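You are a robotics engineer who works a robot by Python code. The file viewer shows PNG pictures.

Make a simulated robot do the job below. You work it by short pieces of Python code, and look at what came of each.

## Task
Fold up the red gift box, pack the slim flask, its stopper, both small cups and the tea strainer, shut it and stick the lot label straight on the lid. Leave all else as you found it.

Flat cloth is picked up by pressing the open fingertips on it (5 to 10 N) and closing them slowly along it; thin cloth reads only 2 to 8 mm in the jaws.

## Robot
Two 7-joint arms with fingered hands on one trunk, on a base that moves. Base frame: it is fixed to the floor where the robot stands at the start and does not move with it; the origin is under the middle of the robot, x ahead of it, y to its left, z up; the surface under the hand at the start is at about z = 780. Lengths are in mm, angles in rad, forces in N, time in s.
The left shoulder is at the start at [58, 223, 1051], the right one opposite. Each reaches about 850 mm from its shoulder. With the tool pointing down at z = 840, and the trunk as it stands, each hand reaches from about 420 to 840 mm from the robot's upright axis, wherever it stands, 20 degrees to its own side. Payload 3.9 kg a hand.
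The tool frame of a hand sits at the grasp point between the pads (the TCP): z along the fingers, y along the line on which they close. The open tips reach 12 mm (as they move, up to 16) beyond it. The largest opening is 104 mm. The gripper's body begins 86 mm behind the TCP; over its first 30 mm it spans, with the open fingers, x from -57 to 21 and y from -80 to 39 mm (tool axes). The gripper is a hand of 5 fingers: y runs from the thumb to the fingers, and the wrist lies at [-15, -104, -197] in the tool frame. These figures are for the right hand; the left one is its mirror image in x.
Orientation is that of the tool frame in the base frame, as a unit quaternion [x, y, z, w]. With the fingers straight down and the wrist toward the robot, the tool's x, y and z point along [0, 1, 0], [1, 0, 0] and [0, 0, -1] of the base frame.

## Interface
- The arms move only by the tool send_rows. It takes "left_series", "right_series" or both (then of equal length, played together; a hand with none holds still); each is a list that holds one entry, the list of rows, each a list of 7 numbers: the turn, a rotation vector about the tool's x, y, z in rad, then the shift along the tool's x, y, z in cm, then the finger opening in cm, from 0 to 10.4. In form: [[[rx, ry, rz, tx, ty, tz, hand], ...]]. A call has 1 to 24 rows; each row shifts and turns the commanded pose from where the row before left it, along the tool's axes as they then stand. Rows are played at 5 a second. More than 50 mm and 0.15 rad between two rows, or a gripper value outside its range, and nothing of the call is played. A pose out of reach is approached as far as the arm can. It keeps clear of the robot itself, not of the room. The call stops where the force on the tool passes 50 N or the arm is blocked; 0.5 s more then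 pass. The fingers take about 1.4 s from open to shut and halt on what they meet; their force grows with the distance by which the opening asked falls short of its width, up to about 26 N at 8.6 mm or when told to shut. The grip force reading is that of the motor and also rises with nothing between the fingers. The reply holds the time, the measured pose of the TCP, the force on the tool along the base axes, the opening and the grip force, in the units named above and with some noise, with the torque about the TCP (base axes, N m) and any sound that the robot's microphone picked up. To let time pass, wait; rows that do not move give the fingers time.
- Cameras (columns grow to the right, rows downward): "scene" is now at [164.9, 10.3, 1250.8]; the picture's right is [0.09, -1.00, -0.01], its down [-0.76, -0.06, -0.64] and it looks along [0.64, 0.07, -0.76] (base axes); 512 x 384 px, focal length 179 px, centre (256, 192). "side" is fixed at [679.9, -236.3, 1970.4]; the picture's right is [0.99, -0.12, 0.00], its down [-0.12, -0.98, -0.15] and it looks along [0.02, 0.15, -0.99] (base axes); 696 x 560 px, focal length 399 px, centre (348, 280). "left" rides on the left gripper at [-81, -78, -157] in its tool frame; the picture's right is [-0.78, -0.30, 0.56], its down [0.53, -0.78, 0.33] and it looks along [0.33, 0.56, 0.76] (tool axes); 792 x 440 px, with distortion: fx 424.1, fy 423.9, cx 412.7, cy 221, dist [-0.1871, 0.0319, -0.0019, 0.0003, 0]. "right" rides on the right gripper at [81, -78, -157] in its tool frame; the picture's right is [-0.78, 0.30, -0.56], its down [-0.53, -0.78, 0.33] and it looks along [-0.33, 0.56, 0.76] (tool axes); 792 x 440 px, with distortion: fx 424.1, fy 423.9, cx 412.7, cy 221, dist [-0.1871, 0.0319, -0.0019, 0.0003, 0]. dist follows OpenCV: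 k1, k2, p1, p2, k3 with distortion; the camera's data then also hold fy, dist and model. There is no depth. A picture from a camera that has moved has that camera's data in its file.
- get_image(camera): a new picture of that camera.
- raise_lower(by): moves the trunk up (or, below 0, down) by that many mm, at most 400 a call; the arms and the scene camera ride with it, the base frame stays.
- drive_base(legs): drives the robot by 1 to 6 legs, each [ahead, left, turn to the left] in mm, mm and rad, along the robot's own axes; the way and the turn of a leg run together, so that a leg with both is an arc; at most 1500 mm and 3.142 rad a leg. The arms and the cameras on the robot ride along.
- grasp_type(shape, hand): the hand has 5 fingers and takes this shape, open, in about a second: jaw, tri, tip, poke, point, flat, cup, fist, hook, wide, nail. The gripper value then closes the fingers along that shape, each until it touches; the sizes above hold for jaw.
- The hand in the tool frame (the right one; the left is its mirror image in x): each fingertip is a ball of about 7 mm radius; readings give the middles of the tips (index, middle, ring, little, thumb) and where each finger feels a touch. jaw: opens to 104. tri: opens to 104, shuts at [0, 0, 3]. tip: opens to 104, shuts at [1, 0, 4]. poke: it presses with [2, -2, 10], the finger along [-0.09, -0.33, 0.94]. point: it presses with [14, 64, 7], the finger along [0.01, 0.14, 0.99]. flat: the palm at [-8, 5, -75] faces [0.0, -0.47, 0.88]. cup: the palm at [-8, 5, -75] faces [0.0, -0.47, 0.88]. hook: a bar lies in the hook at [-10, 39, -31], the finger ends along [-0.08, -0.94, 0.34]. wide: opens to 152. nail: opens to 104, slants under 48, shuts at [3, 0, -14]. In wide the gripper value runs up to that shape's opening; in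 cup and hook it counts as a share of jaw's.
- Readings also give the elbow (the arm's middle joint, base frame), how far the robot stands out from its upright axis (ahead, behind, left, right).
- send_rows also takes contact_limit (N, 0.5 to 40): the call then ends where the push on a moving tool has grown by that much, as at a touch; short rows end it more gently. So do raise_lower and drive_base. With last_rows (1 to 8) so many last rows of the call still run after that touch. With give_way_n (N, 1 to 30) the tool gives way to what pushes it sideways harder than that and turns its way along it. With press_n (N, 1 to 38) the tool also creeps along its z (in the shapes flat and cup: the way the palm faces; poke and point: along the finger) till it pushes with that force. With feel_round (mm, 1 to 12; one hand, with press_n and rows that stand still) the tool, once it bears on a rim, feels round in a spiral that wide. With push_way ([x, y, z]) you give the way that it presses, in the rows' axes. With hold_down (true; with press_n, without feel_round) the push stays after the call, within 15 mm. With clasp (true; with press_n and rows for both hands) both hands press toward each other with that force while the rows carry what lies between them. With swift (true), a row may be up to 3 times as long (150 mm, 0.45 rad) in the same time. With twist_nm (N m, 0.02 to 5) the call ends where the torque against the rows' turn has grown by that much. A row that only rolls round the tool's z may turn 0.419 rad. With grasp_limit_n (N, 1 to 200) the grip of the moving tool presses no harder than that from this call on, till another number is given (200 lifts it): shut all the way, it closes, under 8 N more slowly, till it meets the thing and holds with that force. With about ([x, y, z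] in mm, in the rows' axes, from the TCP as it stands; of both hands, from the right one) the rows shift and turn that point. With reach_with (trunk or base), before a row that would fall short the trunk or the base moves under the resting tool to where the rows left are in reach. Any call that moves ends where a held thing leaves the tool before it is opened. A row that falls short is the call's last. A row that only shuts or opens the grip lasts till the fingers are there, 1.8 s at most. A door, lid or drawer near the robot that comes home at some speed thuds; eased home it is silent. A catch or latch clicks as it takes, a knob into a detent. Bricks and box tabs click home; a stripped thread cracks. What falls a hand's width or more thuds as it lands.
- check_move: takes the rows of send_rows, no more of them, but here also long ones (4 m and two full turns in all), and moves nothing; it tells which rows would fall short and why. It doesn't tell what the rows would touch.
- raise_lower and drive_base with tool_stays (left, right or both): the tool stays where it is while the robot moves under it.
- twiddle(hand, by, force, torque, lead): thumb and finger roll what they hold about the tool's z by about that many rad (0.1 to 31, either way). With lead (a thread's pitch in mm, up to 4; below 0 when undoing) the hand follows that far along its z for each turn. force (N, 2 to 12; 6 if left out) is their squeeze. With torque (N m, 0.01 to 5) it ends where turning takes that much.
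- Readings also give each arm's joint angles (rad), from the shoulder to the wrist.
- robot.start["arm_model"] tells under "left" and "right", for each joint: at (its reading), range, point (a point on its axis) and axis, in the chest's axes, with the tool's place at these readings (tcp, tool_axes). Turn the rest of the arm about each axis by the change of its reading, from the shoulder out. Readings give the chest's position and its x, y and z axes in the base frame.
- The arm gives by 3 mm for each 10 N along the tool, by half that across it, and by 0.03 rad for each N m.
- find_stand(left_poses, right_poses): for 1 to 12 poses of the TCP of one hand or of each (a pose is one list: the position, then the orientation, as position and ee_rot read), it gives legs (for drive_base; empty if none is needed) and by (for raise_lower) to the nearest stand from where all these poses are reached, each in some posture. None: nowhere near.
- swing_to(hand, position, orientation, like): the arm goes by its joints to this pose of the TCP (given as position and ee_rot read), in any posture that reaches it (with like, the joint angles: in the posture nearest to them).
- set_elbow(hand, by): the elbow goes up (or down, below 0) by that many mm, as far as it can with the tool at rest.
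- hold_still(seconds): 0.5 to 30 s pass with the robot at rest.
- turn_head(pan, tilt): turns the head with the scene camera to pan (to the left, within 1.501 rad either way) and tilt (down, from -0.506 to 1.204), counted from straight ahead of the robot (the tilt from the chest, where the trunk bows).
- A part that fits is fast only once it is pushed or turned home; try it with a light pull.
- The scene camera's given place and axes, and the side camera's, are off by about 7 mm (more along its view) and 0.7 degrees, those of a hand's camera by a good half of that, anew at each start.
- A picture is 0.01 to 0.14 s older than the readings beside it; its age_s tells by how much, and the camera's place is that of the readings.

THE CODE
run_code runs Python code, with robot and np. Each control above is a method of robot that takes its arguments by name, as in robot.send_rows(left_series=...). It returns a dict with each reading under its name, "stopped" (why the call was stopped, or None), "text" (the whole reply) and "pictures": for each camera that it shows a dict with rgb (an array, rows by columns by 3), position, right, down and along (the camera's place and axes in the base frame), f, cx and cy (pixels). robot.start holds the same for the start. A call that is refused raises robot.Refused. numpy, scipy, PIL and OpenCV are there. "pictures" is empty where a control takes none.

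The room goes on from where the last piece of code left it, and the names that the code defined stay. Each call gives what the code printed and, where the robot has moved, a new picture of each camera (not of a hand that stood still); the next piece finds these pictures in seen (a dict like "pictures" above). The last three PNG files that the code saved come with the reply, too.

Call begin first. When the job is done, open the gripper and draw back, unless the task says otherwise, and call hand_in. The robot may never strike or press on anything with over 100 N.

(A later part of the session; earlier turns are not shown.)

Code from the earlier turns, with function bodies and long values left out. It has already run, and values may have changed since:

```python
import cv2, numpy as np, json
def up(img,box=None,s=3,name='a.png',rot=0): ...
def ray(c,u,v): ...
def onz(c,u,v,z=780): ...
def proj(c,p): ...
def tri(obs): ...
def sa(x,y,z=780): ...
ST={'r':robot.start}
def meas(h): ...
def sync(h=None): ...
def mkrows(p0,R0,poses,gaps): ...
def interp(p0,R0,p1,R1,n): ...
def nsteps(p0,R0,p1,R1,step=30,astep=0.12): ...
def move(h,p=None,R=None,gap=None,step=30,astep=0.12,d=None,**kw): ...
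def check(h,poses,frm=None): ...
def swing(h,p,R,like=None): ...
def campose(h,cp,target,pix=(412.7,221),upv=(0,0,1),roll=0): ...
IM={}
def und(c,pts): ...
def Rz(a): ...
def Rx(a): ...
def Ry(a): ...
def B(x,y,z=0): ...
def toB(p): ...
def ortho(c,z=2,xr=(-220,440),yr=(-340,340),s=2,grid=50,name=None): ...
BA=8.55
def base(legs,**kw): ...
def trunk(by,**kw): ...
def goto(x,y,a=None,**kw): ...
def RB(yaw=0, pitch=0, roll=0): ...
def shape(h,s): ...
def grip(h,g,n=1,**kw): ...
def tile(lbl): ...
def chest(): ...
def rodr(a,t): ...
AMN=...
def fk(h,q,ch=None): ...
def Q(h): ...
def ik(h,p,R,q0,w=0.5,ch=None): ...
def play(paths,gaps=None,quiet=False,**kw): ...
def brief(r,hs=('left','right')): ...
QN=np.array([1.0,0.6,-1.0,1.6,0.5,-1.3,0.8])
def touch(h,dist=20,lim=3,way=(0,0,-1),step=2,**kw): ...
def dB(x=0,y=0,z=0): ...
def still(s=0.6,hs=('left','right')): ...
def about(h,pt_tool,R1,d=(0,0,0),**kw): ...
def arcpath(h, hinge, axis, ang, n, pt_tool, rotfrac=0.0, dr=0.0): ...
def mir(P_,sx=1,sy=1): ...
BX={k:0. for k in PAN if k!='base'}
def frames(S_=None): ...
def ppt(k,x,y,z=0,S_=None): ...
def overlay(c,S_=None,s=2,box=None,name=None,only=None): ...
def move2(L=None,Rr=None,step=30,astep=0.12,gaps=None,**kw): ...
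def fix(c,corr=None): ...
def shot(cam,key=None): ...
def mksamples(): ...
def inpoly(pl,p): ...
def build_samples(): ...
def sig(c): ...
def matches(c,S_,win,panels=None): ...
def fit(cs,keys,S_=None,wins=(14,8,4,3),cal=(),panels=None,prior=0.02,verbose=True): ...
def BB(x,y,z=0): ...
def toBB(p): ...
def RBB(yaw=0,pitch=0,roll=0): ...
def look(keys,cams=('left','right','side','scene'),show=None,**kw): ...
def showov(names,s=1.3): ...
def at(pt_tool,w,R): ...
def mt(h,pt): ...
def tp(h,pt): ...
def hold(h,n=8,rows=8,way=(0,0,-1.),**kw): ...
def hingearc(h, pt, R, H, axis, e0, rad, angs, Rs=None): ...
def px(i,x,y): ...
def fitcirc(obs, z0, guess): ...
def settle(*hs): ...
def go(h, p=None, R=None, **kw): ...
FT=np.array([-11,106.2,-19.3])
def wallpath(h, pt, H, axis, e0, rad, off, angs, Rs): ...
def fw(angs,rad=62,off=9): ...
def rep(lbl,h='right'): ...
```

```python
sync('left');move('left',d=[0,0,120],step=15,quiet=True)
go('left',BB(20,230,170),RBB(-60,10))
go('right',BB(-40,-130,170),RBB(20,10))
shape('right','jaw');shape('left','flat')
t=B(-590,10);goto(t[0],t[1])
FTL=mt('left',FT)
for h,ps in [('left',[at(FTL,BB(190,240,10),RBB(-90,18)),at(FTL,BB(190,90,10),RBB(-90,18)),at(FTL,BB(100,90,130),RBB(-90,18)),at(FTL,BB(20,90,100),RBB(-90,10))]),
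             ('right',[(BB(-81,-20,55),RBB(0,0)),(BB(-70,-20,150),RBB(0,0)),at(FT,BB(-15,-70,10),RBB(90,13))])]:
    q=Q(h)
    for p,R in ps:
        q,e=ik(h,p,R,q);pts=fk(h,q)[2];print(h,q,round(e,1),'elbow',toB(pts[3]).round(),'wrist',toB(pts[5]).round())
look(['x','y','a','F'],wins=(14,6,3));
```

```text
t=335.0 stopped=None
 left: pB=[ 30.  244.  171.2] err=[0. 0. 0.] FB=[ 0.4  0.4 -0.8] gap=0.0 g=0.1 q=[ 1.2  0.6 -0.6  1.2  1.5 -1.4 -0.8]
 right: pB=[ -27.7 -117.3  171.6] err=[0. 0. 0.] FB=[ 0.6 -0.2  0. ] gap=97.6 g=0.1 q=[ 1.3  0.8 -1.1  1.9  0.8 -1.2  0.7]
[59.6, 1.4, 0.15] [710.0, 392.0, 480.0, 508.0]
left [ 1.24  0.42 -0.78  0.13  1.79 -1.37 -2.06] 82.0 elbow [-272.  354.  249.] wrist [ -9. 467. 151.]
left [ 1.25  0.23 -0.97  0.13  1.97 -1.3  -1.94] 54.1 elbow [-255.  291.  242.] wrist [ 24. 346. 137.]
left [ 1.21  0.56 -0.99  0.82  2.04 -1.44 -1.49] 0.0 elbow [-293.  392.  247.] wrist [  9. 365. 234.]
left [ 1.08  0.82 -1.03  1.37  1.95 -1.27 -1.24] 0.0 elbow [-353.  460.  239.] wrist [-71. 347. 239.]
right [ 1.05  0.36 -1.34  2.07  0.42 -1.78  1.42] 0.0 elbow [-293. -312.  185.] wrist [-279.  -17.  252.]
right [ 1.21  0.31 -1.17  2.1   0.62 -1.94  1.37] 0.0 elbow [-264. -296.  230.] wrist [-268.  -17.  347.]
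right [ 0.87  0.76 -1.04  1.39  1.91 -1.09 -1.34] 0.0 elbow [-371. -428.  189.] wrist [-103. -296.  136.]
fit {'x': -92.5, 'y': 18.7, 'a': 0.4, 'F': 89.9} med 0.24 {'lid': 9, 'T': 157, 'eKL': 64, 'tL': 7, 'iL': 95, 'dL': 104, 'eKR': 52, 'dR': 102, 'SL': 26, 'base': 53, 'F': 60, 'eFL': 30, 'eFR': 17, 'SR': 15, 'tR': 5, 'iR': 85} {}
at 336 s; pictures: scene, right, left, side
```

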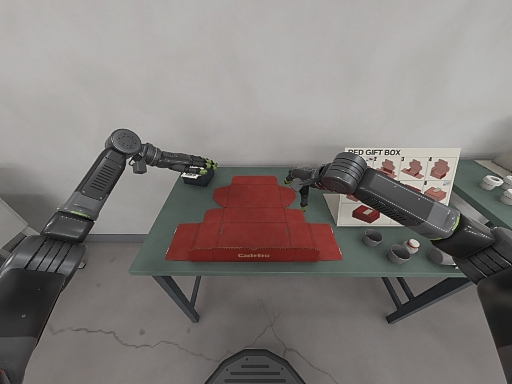

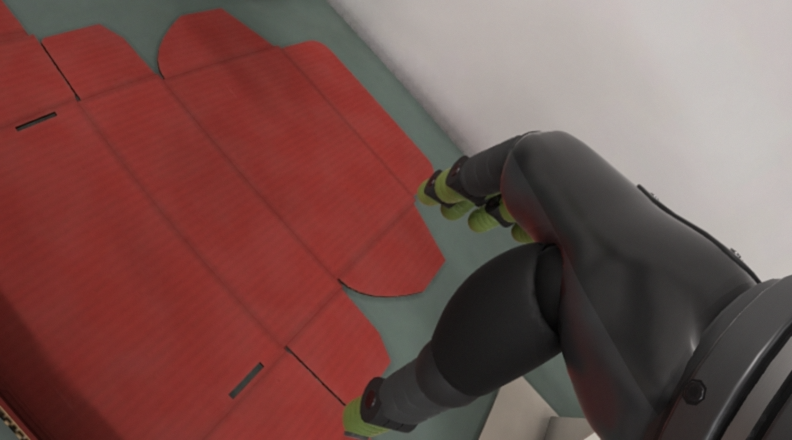

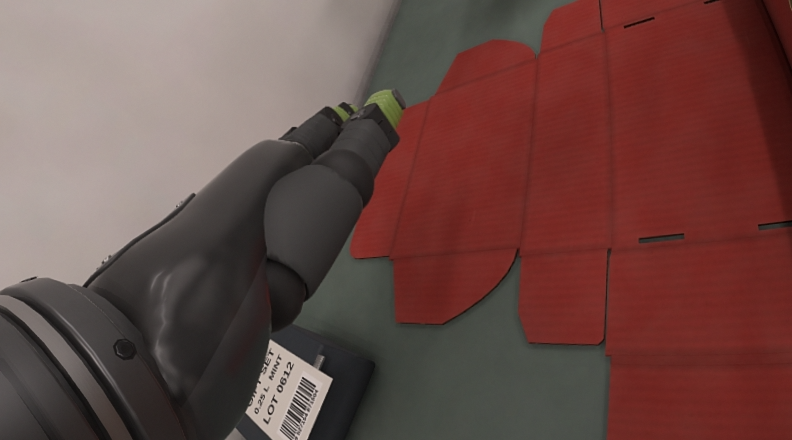

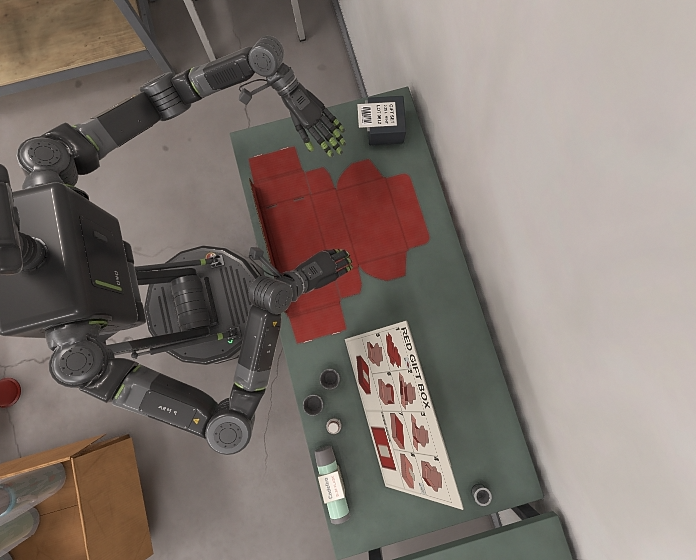

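```python
move2((B(-40,260,230),None),(B(-110,-90,220),RB(20,0)),quiet=True)
t=B(-505,20);goto(t[0],t[1]);trunk(-60)
def iktest(h,ps):
    q=Q(h)
    for p,R in ps:
        q,e=ik(h,p,R,q);pts=fk(h,q)[2];print(h,q.round(1),round(e,1),'elbow',toB(pts[3]).round(),'wrist',toB(pts[5]).round())
iktest('left',[at(FTL,BB(190,240,10),RBB(-85,18)),at(FTL,BB(190,90,10),RBB(-85,18)),at(FTL,BB(100,90,130),RBB(-90,18)),at(FTL,BB(20,90,100),RBB(-90,10))])
iktest('right',[(BB(-81,40,55),RBB(0,0)),(BB(-70,40,150),RBB(0,0)),at(FT,BB(-15,-70,10),RBB(90,13))])
```

```text
t=341.7 stopped=None
 left: pB=[ 42.9 271.4 230.5] err=[0. 0. 0.] FB=[-0.2 -0.3  0.4] gap=0.0 g=0.1 q=[ 1.1  0.8 -0.5  1.5  1.6 -1.5 -0.6]
 right: pB=[-28.1 -77.9 220.2] err=[0. 0. 0.] FB=[-0.  -0.1 -0.8] gap=97.6 g=0.1 q=[ 1.4  0.7 -1.1  2.   1.  -1.5  0.9]
[140.9, 25.9, 0.153] [639.0, 392.0, 526.0, 491.0]
t=343.1 stopped=None
 left: pB=[ 44.3 270.4 171.4] err=[0. 0. 0.] FB=[-0.3 -0.2 -0.3] gap=0.0 g=0.0 q=[ 1.1  0.8 -0.4  1.6  1.5 -1.5 -0.5]
 right: pB=[-28.1 -78.3 160.5] err=[0. 0. 0.] FB=[-0.1 -0.2 -0.5] gap=97.6 g=0.0 q=[ 1.3  0.6 -0.8  2.1  0.9 -1.8  0.8]
[-193.0, 198.0] [153.9, 28.8, 1075.8] [[0.9786, 0.1494, -0.1413], [-0.151, 0.9885, -0.0007], [0.1396, 0.022, 0.99]]
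left [ 1.1  0.6 -0.4  0.5  1.6 -1.7 -1.8] 0.0 elbow [-206.  410.  155.] wrist [ 76. 514. 114.]
left [ 0.9  0.4 -0.4  1.   1.5 -1.5 -1.4] 0.0 elbow [-225.  376.   96.] wrist [ 77. 364. 114.]
left [ 0.9  0.6 -0.3  1.5  1.7 -1.6 -1. ] 0.0 elbow [-257.  427.  103.] wrist [  9. 365. 234.]
left [ 0.7  0.7 -0.3  1.9  1.7 -1.6 -0.8] 0.0 elbow [-310.  462.   92.] wrist [-71. 347. 239.]
right [ 1.5  0.1 -1.6  2.3  0.8 -2.   2. ] 0.0 elbow [-129. -221.  236.] wrist [-278.   42.  252.]
right [ 1.8  0.1 -1.4  2.2  1.1 -2.   2. ] 0.0 elbow [-126. -224.  319.] wrist [-267.   42.  347.]
right [ 0.7  1.1 -0.9  1.9  1.9 -1.  -1.1] 0.0 elbow [-342. -480.  153.] wrist [-101. -297.  136.]
at 343 s; pictures: scene, right, left, side
```

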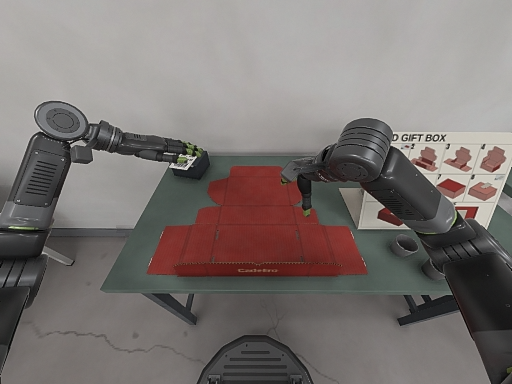

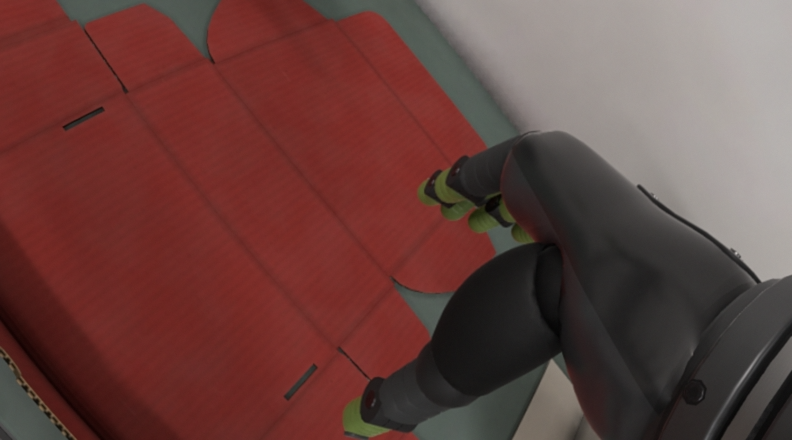

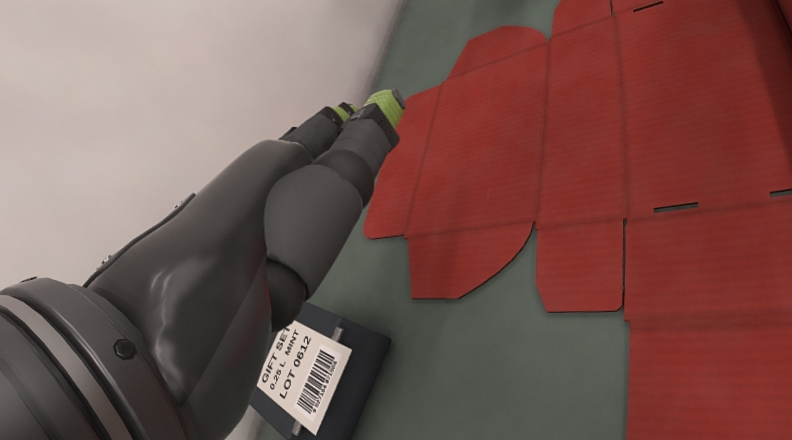

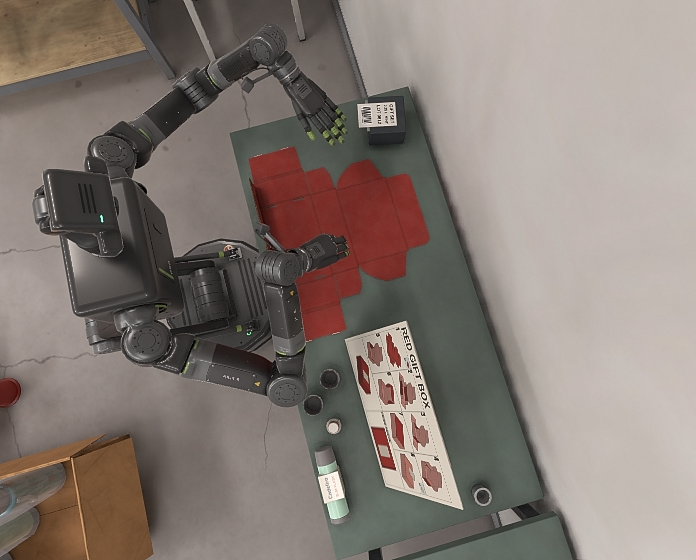

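```python
def margin(h,q):
    rg=AMN[h]['rg'];return np.minimum(q-rg[:,0],rg[:,1]-q).min()
def best(h,p,R,ch=None,seeds=None):
    out=[]
    for q0 in seeds or [Q(h),QN,np.array([1.2,1.2,-1.6,2,0.8,-1,1.2]),np.array([0.3,1.8,0,2,1.2,-1,0.8]),np.array([1.8,1,-2.2,2,0.5,-1.2,1.5])]:
        q,e=ik(h,p,R,np.array(q0),ch=ch)
        if e<1: out.append((margin(h,q),q))
    return max(out,key=lambda t:t[0]) if out else (-1,None)
for y in (-90,-30,30,80):
  for pit in (-15,0,15):
    m1,q1=best('right',BB(-81,y,55),RBB(0,pit));m2,q2=best('right',BB(-60,y,140),RBB(0,pit-10))
    print(y,pit,round(m1,2),None if q1 is None else q1.round(1),round(m2,2),None if q2 is None else q2.round(1))
```

```text
-90 -15 0.08 [ 1.9  0.6 -1.9  2.4  1.2 -1.4  1.9] 0.31 [ 2.1  0.7 -1.7  2.2  1.7 -1.5  1.5]
-90 0 -1 None 0.11 [ 2.2  0.7 -1.8  2.4  1.4 -1.4  1.8]
-90 15 -1 None -1 None
-30 -15 0.19 [ 1.9  0.4 -1.8  2.3  1.2 -1.5  2. ] 0.4 [ 2.   0.5 -1.7  2.1  1.6 -1.5  1.6]
-30 0 0.06 [ 1.8  0.3 -1.8  2.5  0.9 -1.7  2.1] 0.22 [ 2.1  0.4 -1.7  2.3  1.4 -1.5  1.9]
-30 15 -1 None 0.07 [ 2.1  0.4 -1.7  2.4  1.2 -1.7  2.1]
30 -15 0.34 [ 1.8  0.2 -1.7  2.2  1.2 -1.5  2. ] 0.49 [ 2.   0.3 -1.6  2.   1.6 -1.5  1.7]
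30 0 0.21 [ 1.8  0.1 -1.8  2.3  1.  -1.8  2.2] 0.36 [ 2.1  0.2 -1.6  2.1  1.4 -1.5  1.9]
30 15 0.05 [ 0.3 -0.1 -1.1  2.4 -0.8 -2.   0.6] 0.22 [ 2.   0.2 -1.7  2.3  1.2 -1.7  2.1]
80 -15 0.44 [ 1.8  0.1 -1.7  2.   1.2 -1.6  2. ] 0.45 [ 2.   0.1 -1.6  1.8  1.6 -1.6  1.7]
80 0 0.22 [ 1.7 -0.  -1.7  2.1  1.  -1.8  2.1] 0.42 [ 2.   0.1 -1.6  2.   1.4 -1.6  1.9]
80 15 0.05 [ 0.4 -0.2 -1.2  2.2 -0.8 -2.   0.7] 0.25 [ 2.   0.  -1.6  2.1  1.2 -1.8  2.1]
at 343 s; pictures: none, as the robot has not moved
```

```python
R=RBB(-85,15)
print(check('left',[at(FTL,BB(185,250,120),R),at(FTL,BB(185,250,14),R)]).split('\n')[0])
go('left',*at(FTL,BB(185,250,120),R));go('left',*at(FTL,BB(185,250,14),R),step=15);print(tp('left',FTL))
ps=[(BB(-81,40,135),RBB(0,-6)),(BB(-81,40,50),RBB(0,-4))]
print(check('right',ps).split('\n')[0])
go('right',*ps[0],gap=5);brief(ST['r'])
```

```text
every row is in reach
[185.  250.   13.2]
every row is in reach
t=354.0 stopped=None
 left: pB=[ 70.8 366.2 -32.8] err=[ 0.   0.2 -0.7] FB=[-0.1 -0.2 -0.5] gap=0.0 g=0.1 q=[ 1.1  0.6 -0.4  0.6  1.6 -1.7 -1.7]
 right: pB=[-173.9   58.7  134.8] err=[-0.1  0.6 -0.2] FB=[ 0.3 -0.7  0.4] gap=49.5 g=0.0 q=[ 1.9  0.2 -1.5  2.2  1.3 -1.8  2. ]
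at 354 s; pictures: scene, right, left, side
```

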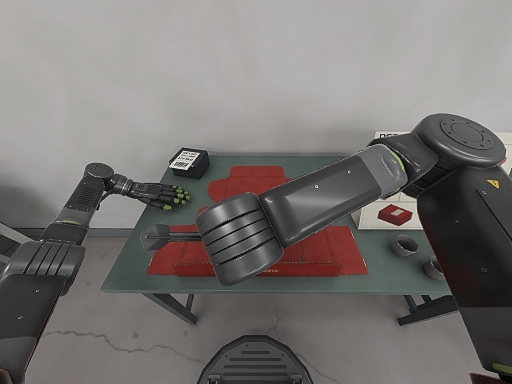

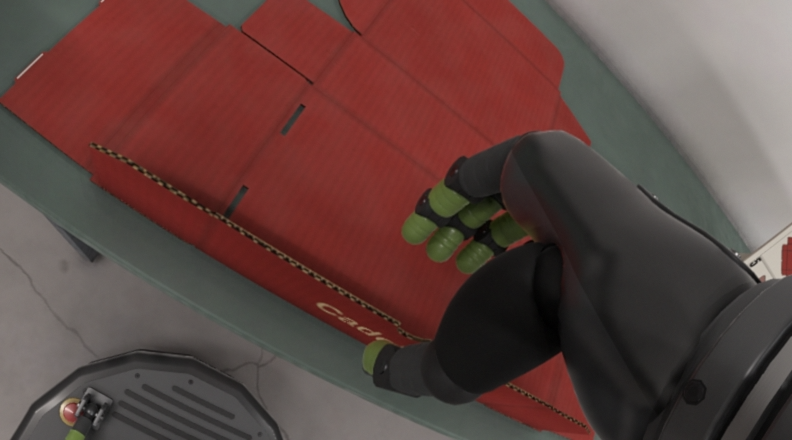

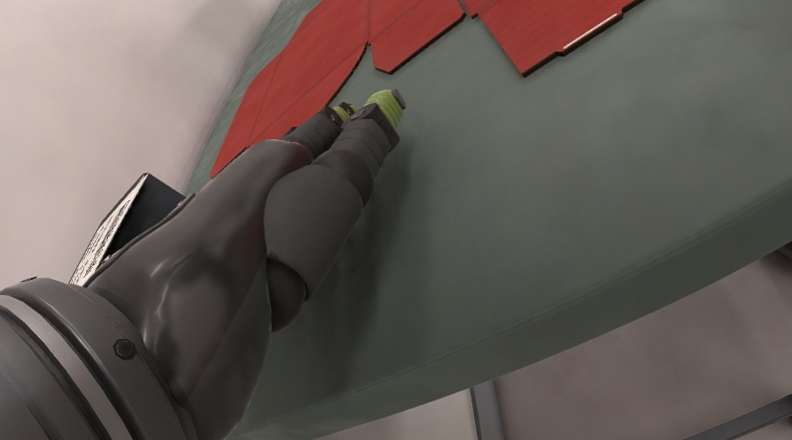

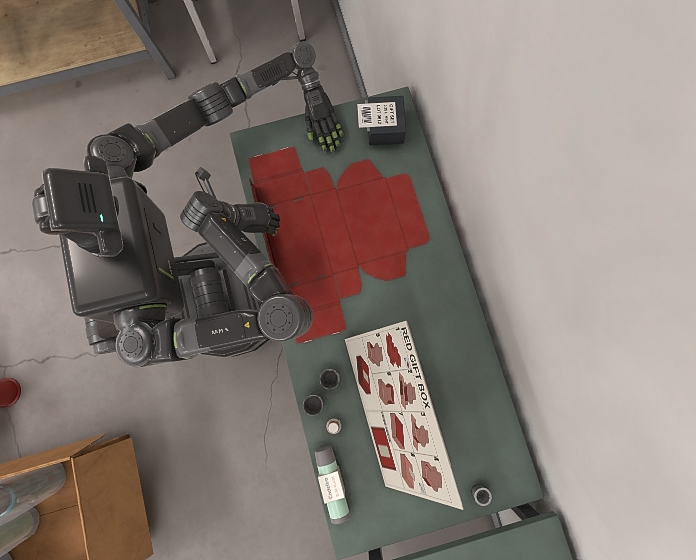

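```python
move('right',BB(-81.5,40,52),RBB(0,-3),step=12,contact_limit=4)
grip('right',0,1,grasp_limit_n=16,quiet=True);grip('right',0,2)
move('right',BB(-66,40,122),RBB(0,-14),step=8)
look(['x','y','a'],cams=('left','side'),S_=BX,wins=(3,),verbose=False) if False else None
IM['left']=shot('left');up(IM['left']['rgb'],(150,0,700,300),2.5,'a.png')
```

```text
t=357.8 stopped=None
 right: pB=[-174.8   57.4   53.4] err=[-0.5 -0.7  1.4] FB=[ 0.7 -0.7 -0.9] gap=49.5 g=0.1 q=[ 1.8  0.1 -1.8  2.3  1.1 -1.7  2.2]
t=361.4 stopped=None
 right: pB=[-174.2   56.3   52.4] err=[ 0.  -1.8  0.4] FB=[ 0.4  0.4 -0.2] gap=0.1 g=16.1 q=[ 1.8  0.1 -1.8  2.3  1.  -1.7  2.2]
  | right_touch: [[4.6, -1.3, 4.2], [-11.2, -1.9, 4.2], [-27.0, -3.4, 0.6], [-44.1, -4.0, -11.0], [-0.5, -4.5, 2.5]]
t=363.6 stopped=None
 right: pB=[-158.1   57.8  124.7] err=[ 0.6 -0.4  2.7] FB=[-0.1  0.5 -1.4] gap=0.1 g=16.2 q=[ 1.9  0.2 -1.6  2.1  1.4 -1.6  1.9]
  | right_touch: [[5.2, -0.8, 4.0], [-10.2, -1.4, 3.7], [-27.3, -3.7, 1.3], [-43.3, -5.5, -11.7], [-0.8, -3.7, 2.7]]
at 364 s; pictures: scene, right, side, a.png
```

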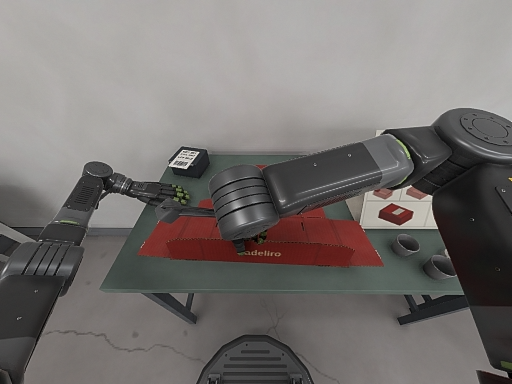

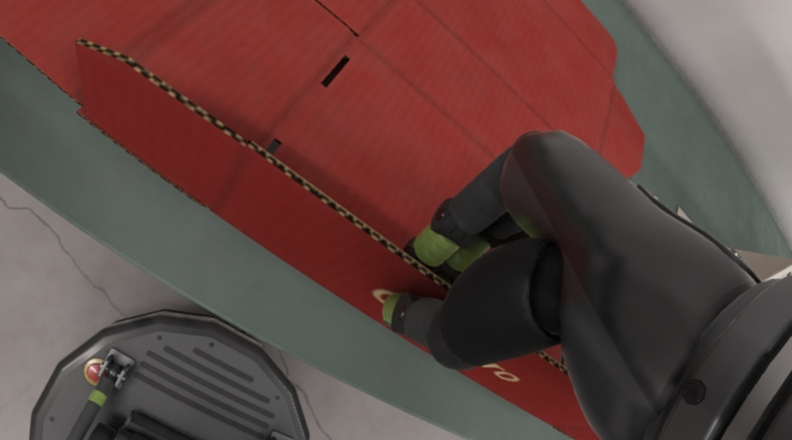

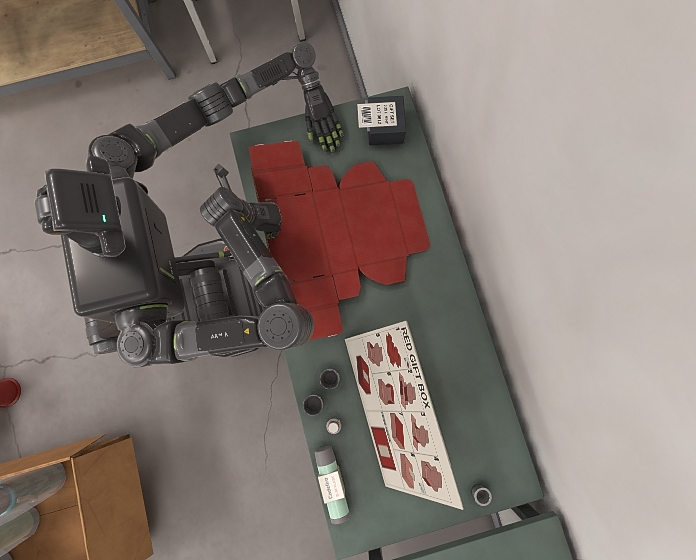

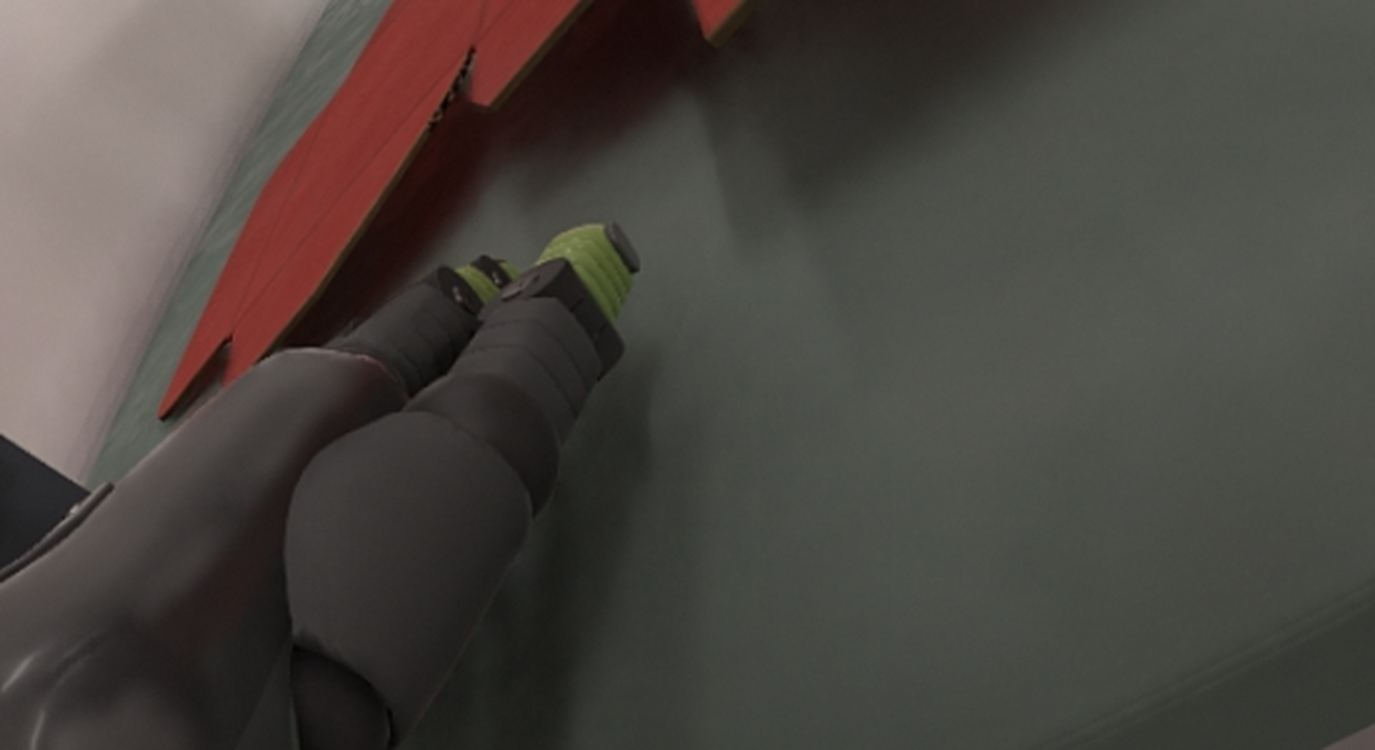

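```python
BX0=dict(BX)
cs=[shot(k) for k in ('left','right','side','scene')]
s,_=fit(cs,['x','y','a','z','ry','rx','K','lid','F'],{**BX,'z':58,'ry':8,'x':BX['x']+4,'F':95},wins=(30,14,6,3))
for k,x,y in [('eKL',100,207),('eKL',144,207),('dL',200,176),('dL',229,194),('dL',289,194),('lid',165,100),('lid',220,100),('iL',76,300),('T',396,100)]:
    print(k,x,y,toBB(ppt(k,x,y,S_=s)).round())
overlay(cs[0],s,s=1.6,name='a.png');
```

```text
fit {'x': -89.2, 'y': 15.0, 'a': -2.2, 'z': 54.8, 'ry': 10.3, 'rx': 0.1, 'K': 1.1, 'lid': 2.1, 'F': 78.0} med 0.27 {'lid': 11, 'T': 90, 'dR': 50, 'base': 68, 'F': 76, 'eFL': 33, 'SL': 33, 'tL': 4, 'iL': 75, 'eFR': 15, 'SR': 16, 'eKL': 25, 'dL': 26, 'eKR': 19, 'iR': 66, 'tR': 3} {}
eKL 100 207 [111. 199.  40.]
eKL 144 207 [155. 197.  33.]
dL 200 176 [209. 163.  25.]
dL 229 194 [238. 180.  21.]
dL 289 194 [298. 177.  14.]
lid 165 100 [170.  89.  29.]
lid 220 100 [225.  86.  22.]
iL 76 300 [ 92. 293.  44.]
T 396 100 [399.  78.   1.]
at 364 s; pictures: a.png
```

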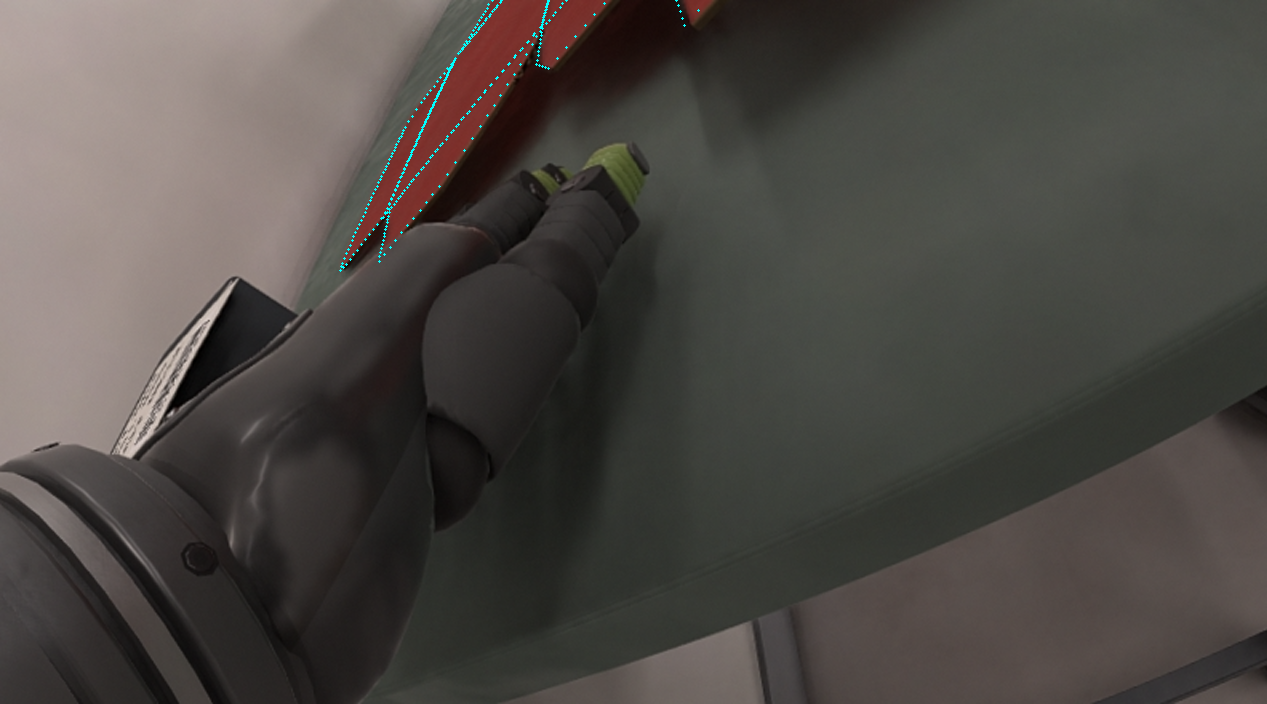

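```python
move('right',BB(-50,40,175),RBB(2.5,-19),step=8)
R=RBB(-87,20)
move('left',*at(FTL,BB(190,245,11),R),quiet=True)
move('left',*at(FTL,BB(190,80,11),R),step=10,contact_limit=4)
cs=[shot(k) for k in ('left','right','side','scene')]
s,_=fit(cs,['x','y','a','z','ry','rx','K','lid','F'],{**s,'z':100,'ry':17,'x':s['x']+10,'a':0,'y':19},wins=(30,14,6,3))
```

```text
t=365.4 stopped=None
 right: pB=[-141.5   57.1  178.3] err=[ 1.2 -1.2  3.3] FB=[ 0.1  0.7 -1.4] gap=0.1 g=16.0 q=[ 2.   0.2 -1.5  2.   1.6 -1.7  1.7]
  | right_touch: [[6.4, 0.3, 5.5], [-10.1, -1.8, 3.5], [-27.3, -2.6, 1.4], -, [0.6, -3.8, 2.0]]
t=373.5 stopped=None
 left: pB=[ 79.6 192.2 -44.1] err=[-0.9 -0.1 -0.6] FB=[-0.7  0.2  0.1] gap=0.0 g=0.1 q=[ 1.   0.4 -0.4  0.9  1.6 -1.5 -1.4]
  | right_touch: [[5.1, -0.3, 4.4], [-11.8, -1.6, 3.9], [-26.5, -3.1, 1.1], -, [-0.7, -3.7, 2.9]]
fit {'x': -81.1, 'y': 14.5, 'a': -2.4, 'z': 98.1, 'ry': 17.7, 'rx': 0.3, 'K': 10.4, 'lid': -8.6, 'F': 78.3} med 0.35 {'K': 11, 'eKL': 16, 'dL': 28, 'base': 73, 'F': 76, 'lid': 8, 'T': 73, 'eFL': 40, 'SL': 31, 'tL': 3, 'iL': 44, 'dR': 58, 'eKR': 27, 'tR': 4, 'iR': 63, 'eFR': 12, 'SR': 14} {}
at 374 s; pictures: scene, right, left, side
```

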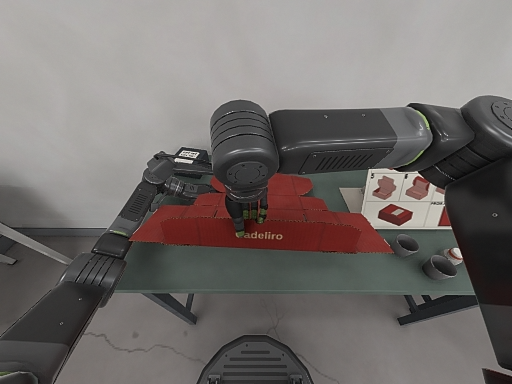

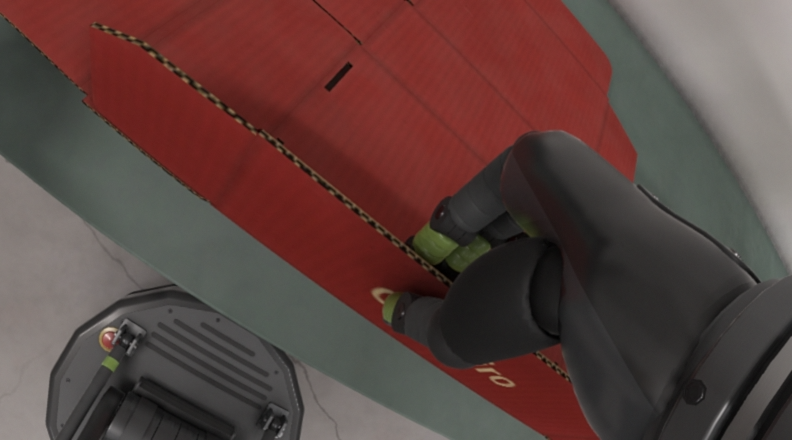

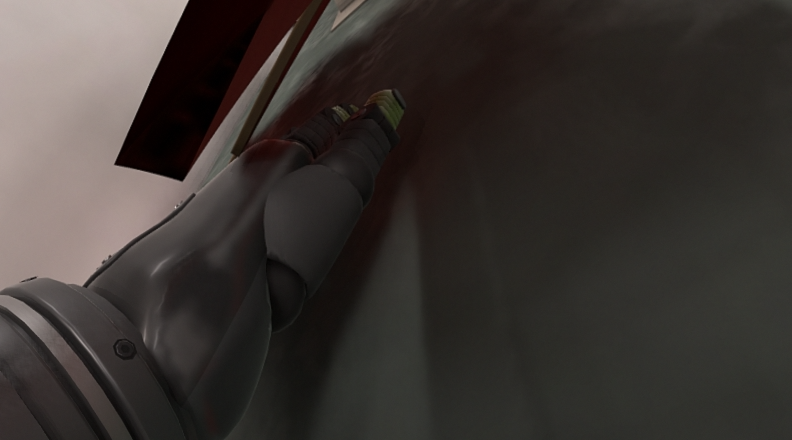

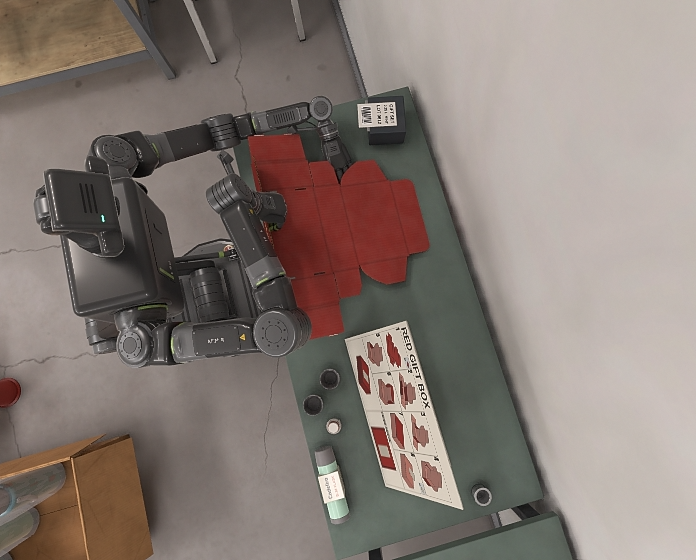

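```python
move('left',*at(FTL,BB(214,82,11),R),step=8,contact_limit=4)
move('right',BB(-72,43,100),RBB(3,-10),step=10,quiet=True)
move('right',BB(-80,43,58),RBB(3,-6),step=8,quiet=True)
touch('right',10,2.5,step=1.5)
grip('right',4.5,4,quiet=True)
move('right',d=[0,0,75],step=15,quiet=True)
cs=[shot(k) for k in ('left','right','side','scene')]
s,_=fit(cs,['x','y','a','z','ry','rx','K','lid','F'],{**BX,'z':8,'ry':-6,'a':-2,'K':0},wins=(30,14,6,3))
overlay(cs[1],s,s=1.6,name='a.png');
```

```text
t=375.0 stopped=None
 left: pB=[105.5 193.5 -43.8] err=[ 1.  -0.9 -0.3] FB=[-0.7 -0.1  0.3] gap=0.0 g=0.0 q=[ 1.1  0.4 -0.4  0.7  1.6 -1.5 -1.5]
  | right_touch: [[5.1, 0.3, 3.8], [-11.8, -1.8, 3.4], [-27.2, -2.7, 0.3], -, [-0.8, -3.4, 3.3]]
t=380.9 stopped=stopped in row 7 (right hand): the force on the tool changed by as much as was asked; the commanded pose now lies on the row's line, as far along as the tool got
 right: pB=[-170.8   59.6   52.6] err=[0. 0. 0.] FB=[ 0.9 -0.3  2.1] gap=0.1 g=15.9 q=[ 1.8  0.1 -1.8  2.2  1.1 -1.6  2.1]
  | left_touch: [-, [8.4, 48.4, -79.3], -, -, -]
  | right_touch: [[7.6, -0.3, 4.9], [-10.3, -2.3, 4.6], [-27.2, -5.1, 0.9], -, [0.8, -5.7, 2.0]]
  | stopped in row 7 (right hand): the force on the tool changed by as much as was asked; the commanded pose now lies on the row's line, as far along as the tool got
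fit {'x': -93.1, 'y': 13.4, 'a': -3.3, 'z': 22.3, 'ry': -3.4, 'rx': 6.9, 'K': 1.8, 'lid': -5.9, 'F': 77.7} med 0.46 {'K': 4, 'lid': 47, 'T': 152, 'eKL': 17, 'dL': 54, 'dR': 49, 'base': 38, 'F': 52, 'eFL': 33, 'SL': 32, 'tL': 4, 'iL': 76, 'eFR': 21, 'SR': 13, 'eKR': 15, 'tR': 2, 'iR': 74} {}
at 385 s; pictures: scene, right, left, side, a.png
```

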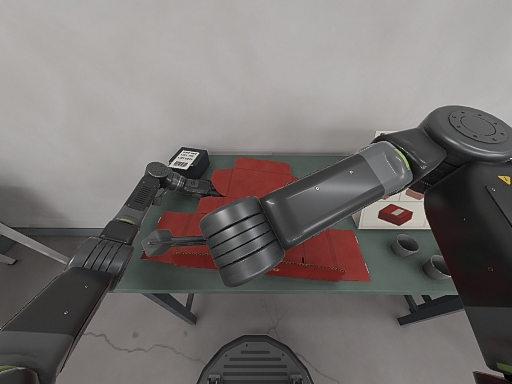

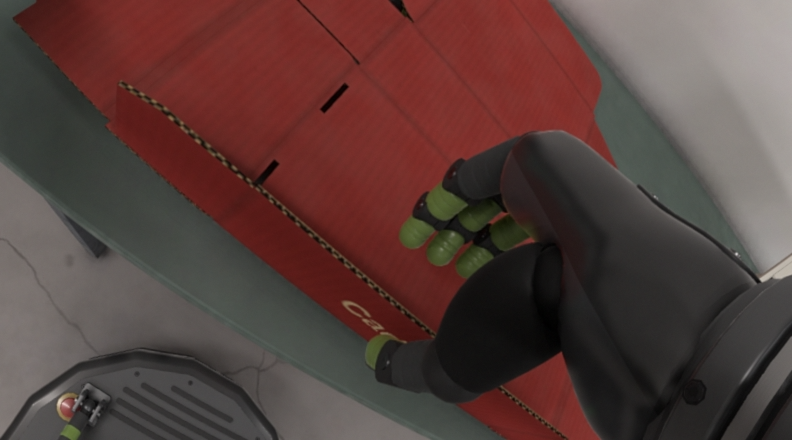

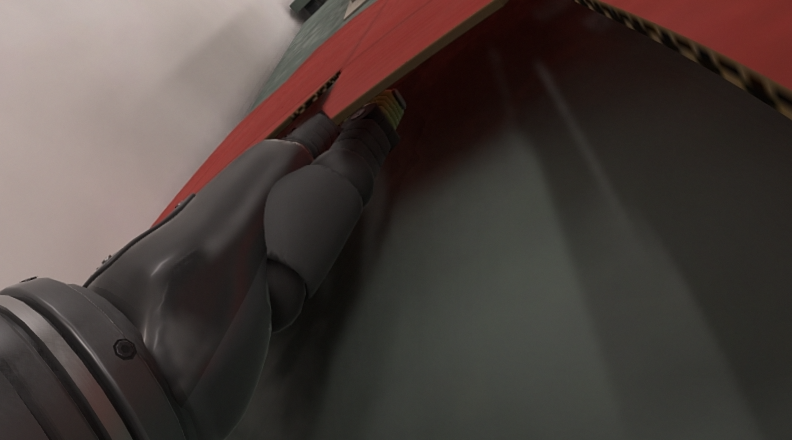

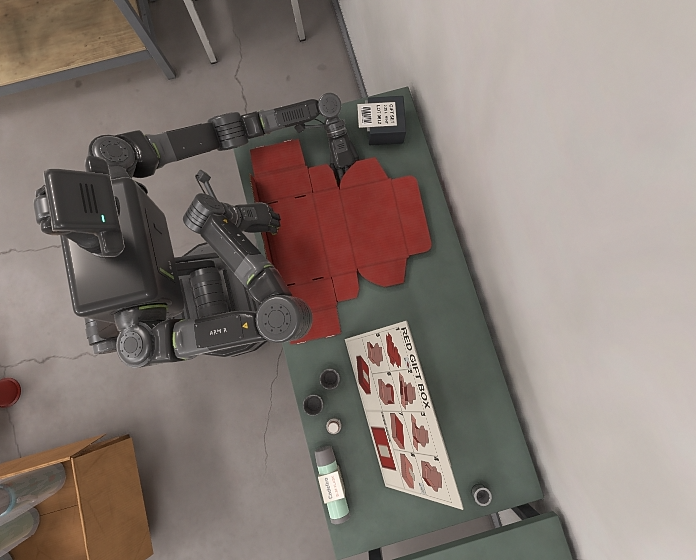

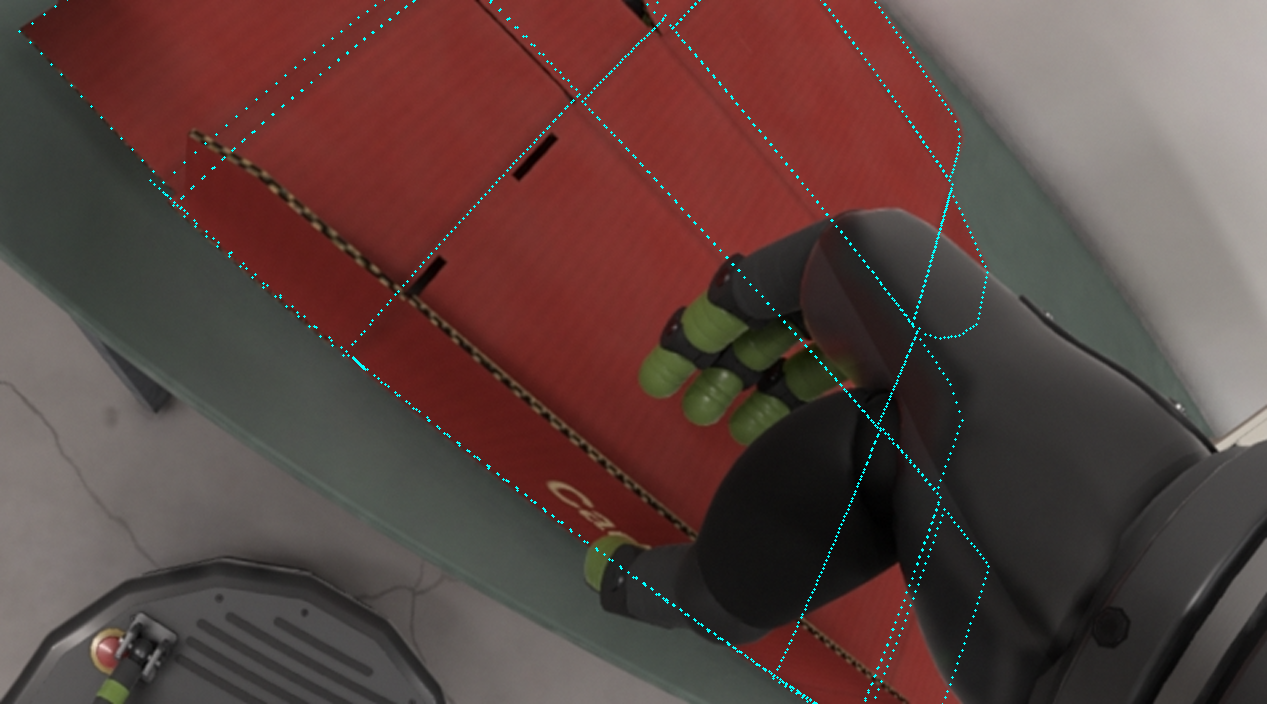

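```python
BX.update(x=s['x'],y=s['y'],a=s['a'],F=90,K=20)
move('right',BB(-40,-60,170),RBB(30,0),quiet=True)
move('right',BB(-30,-150,140),RBB(85,13),quiet=True)
shape('right','flat')
R=RBB(90,11)
print(check('right',[at(FT,BB(-12,-55,70),R),at(FT,BB(-12,-55,10),R)]).split('\n')[0])
go('right',*at(FT,BB(-12,-55,70),R))
move('right',*at(FT,BB(-12,-55,12),R),step=8,contact_limit=10)
hold('right',16,12)
look(['x','y','a','K','lid'],wins=(30,14,6,3),show=['right','scene']);
```

```text
every row is in reach
t=395.8 stopped=None
 right: pB=[-125.3 -141.8  -26.3] err=[-0.4 -1.2  0.9] FB=[ 0.2 -0.7  2.6] gap=96.0 g=0.0 q=[ 1.3  1.2 -1.6  2.   2.  -0.7 -1.1]
  | left_touch: [-, [8.6, 53.2, -76.2], -, -, -]
  | right_touch: [-, [-10.9, 106.4, -16.5], [-33.5, 97.7, -18.9], -, -]
t=398.7 stopped=None
 right: pB=[-123.3 -139.7  -37.4] err=[0. 0. 0.] FB=[-1.1 -0.6 15. ] gap=96.0 g=0.1 q=[ 1.3  1.2 -1.6  2.   2.1 -0.7 -1.2]
  | left_touch: [[-14.0, 65.1, -64.8], -, -, -, [-42.8, 58.8, -52.9]]
  | right_touch: [[12.5, 94.9, -19.5], [-9.4, 105.4, -16.9], [-32.0, 96.0, -19.3], -, -]
fit {'x': -93.9, 'y': 12.2, 'a': -4.2, 'K': 21.1, 'lid': -4.8} med 0.38 {'lid': 21, 'T': 156, 'dL': 38, 'dR': 56, 'base': 74, 'F': 110, 'SL': 25, 'tL': 4, 'iL': 101, 'eFR': 45, 'SR': 33, 'iR': 53, 'eFL': 29, 'eKL': 16, 'eKR': 28, 'tR': 4} {}
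at 399 s; pictures: scene, right, left, side, a.png
```

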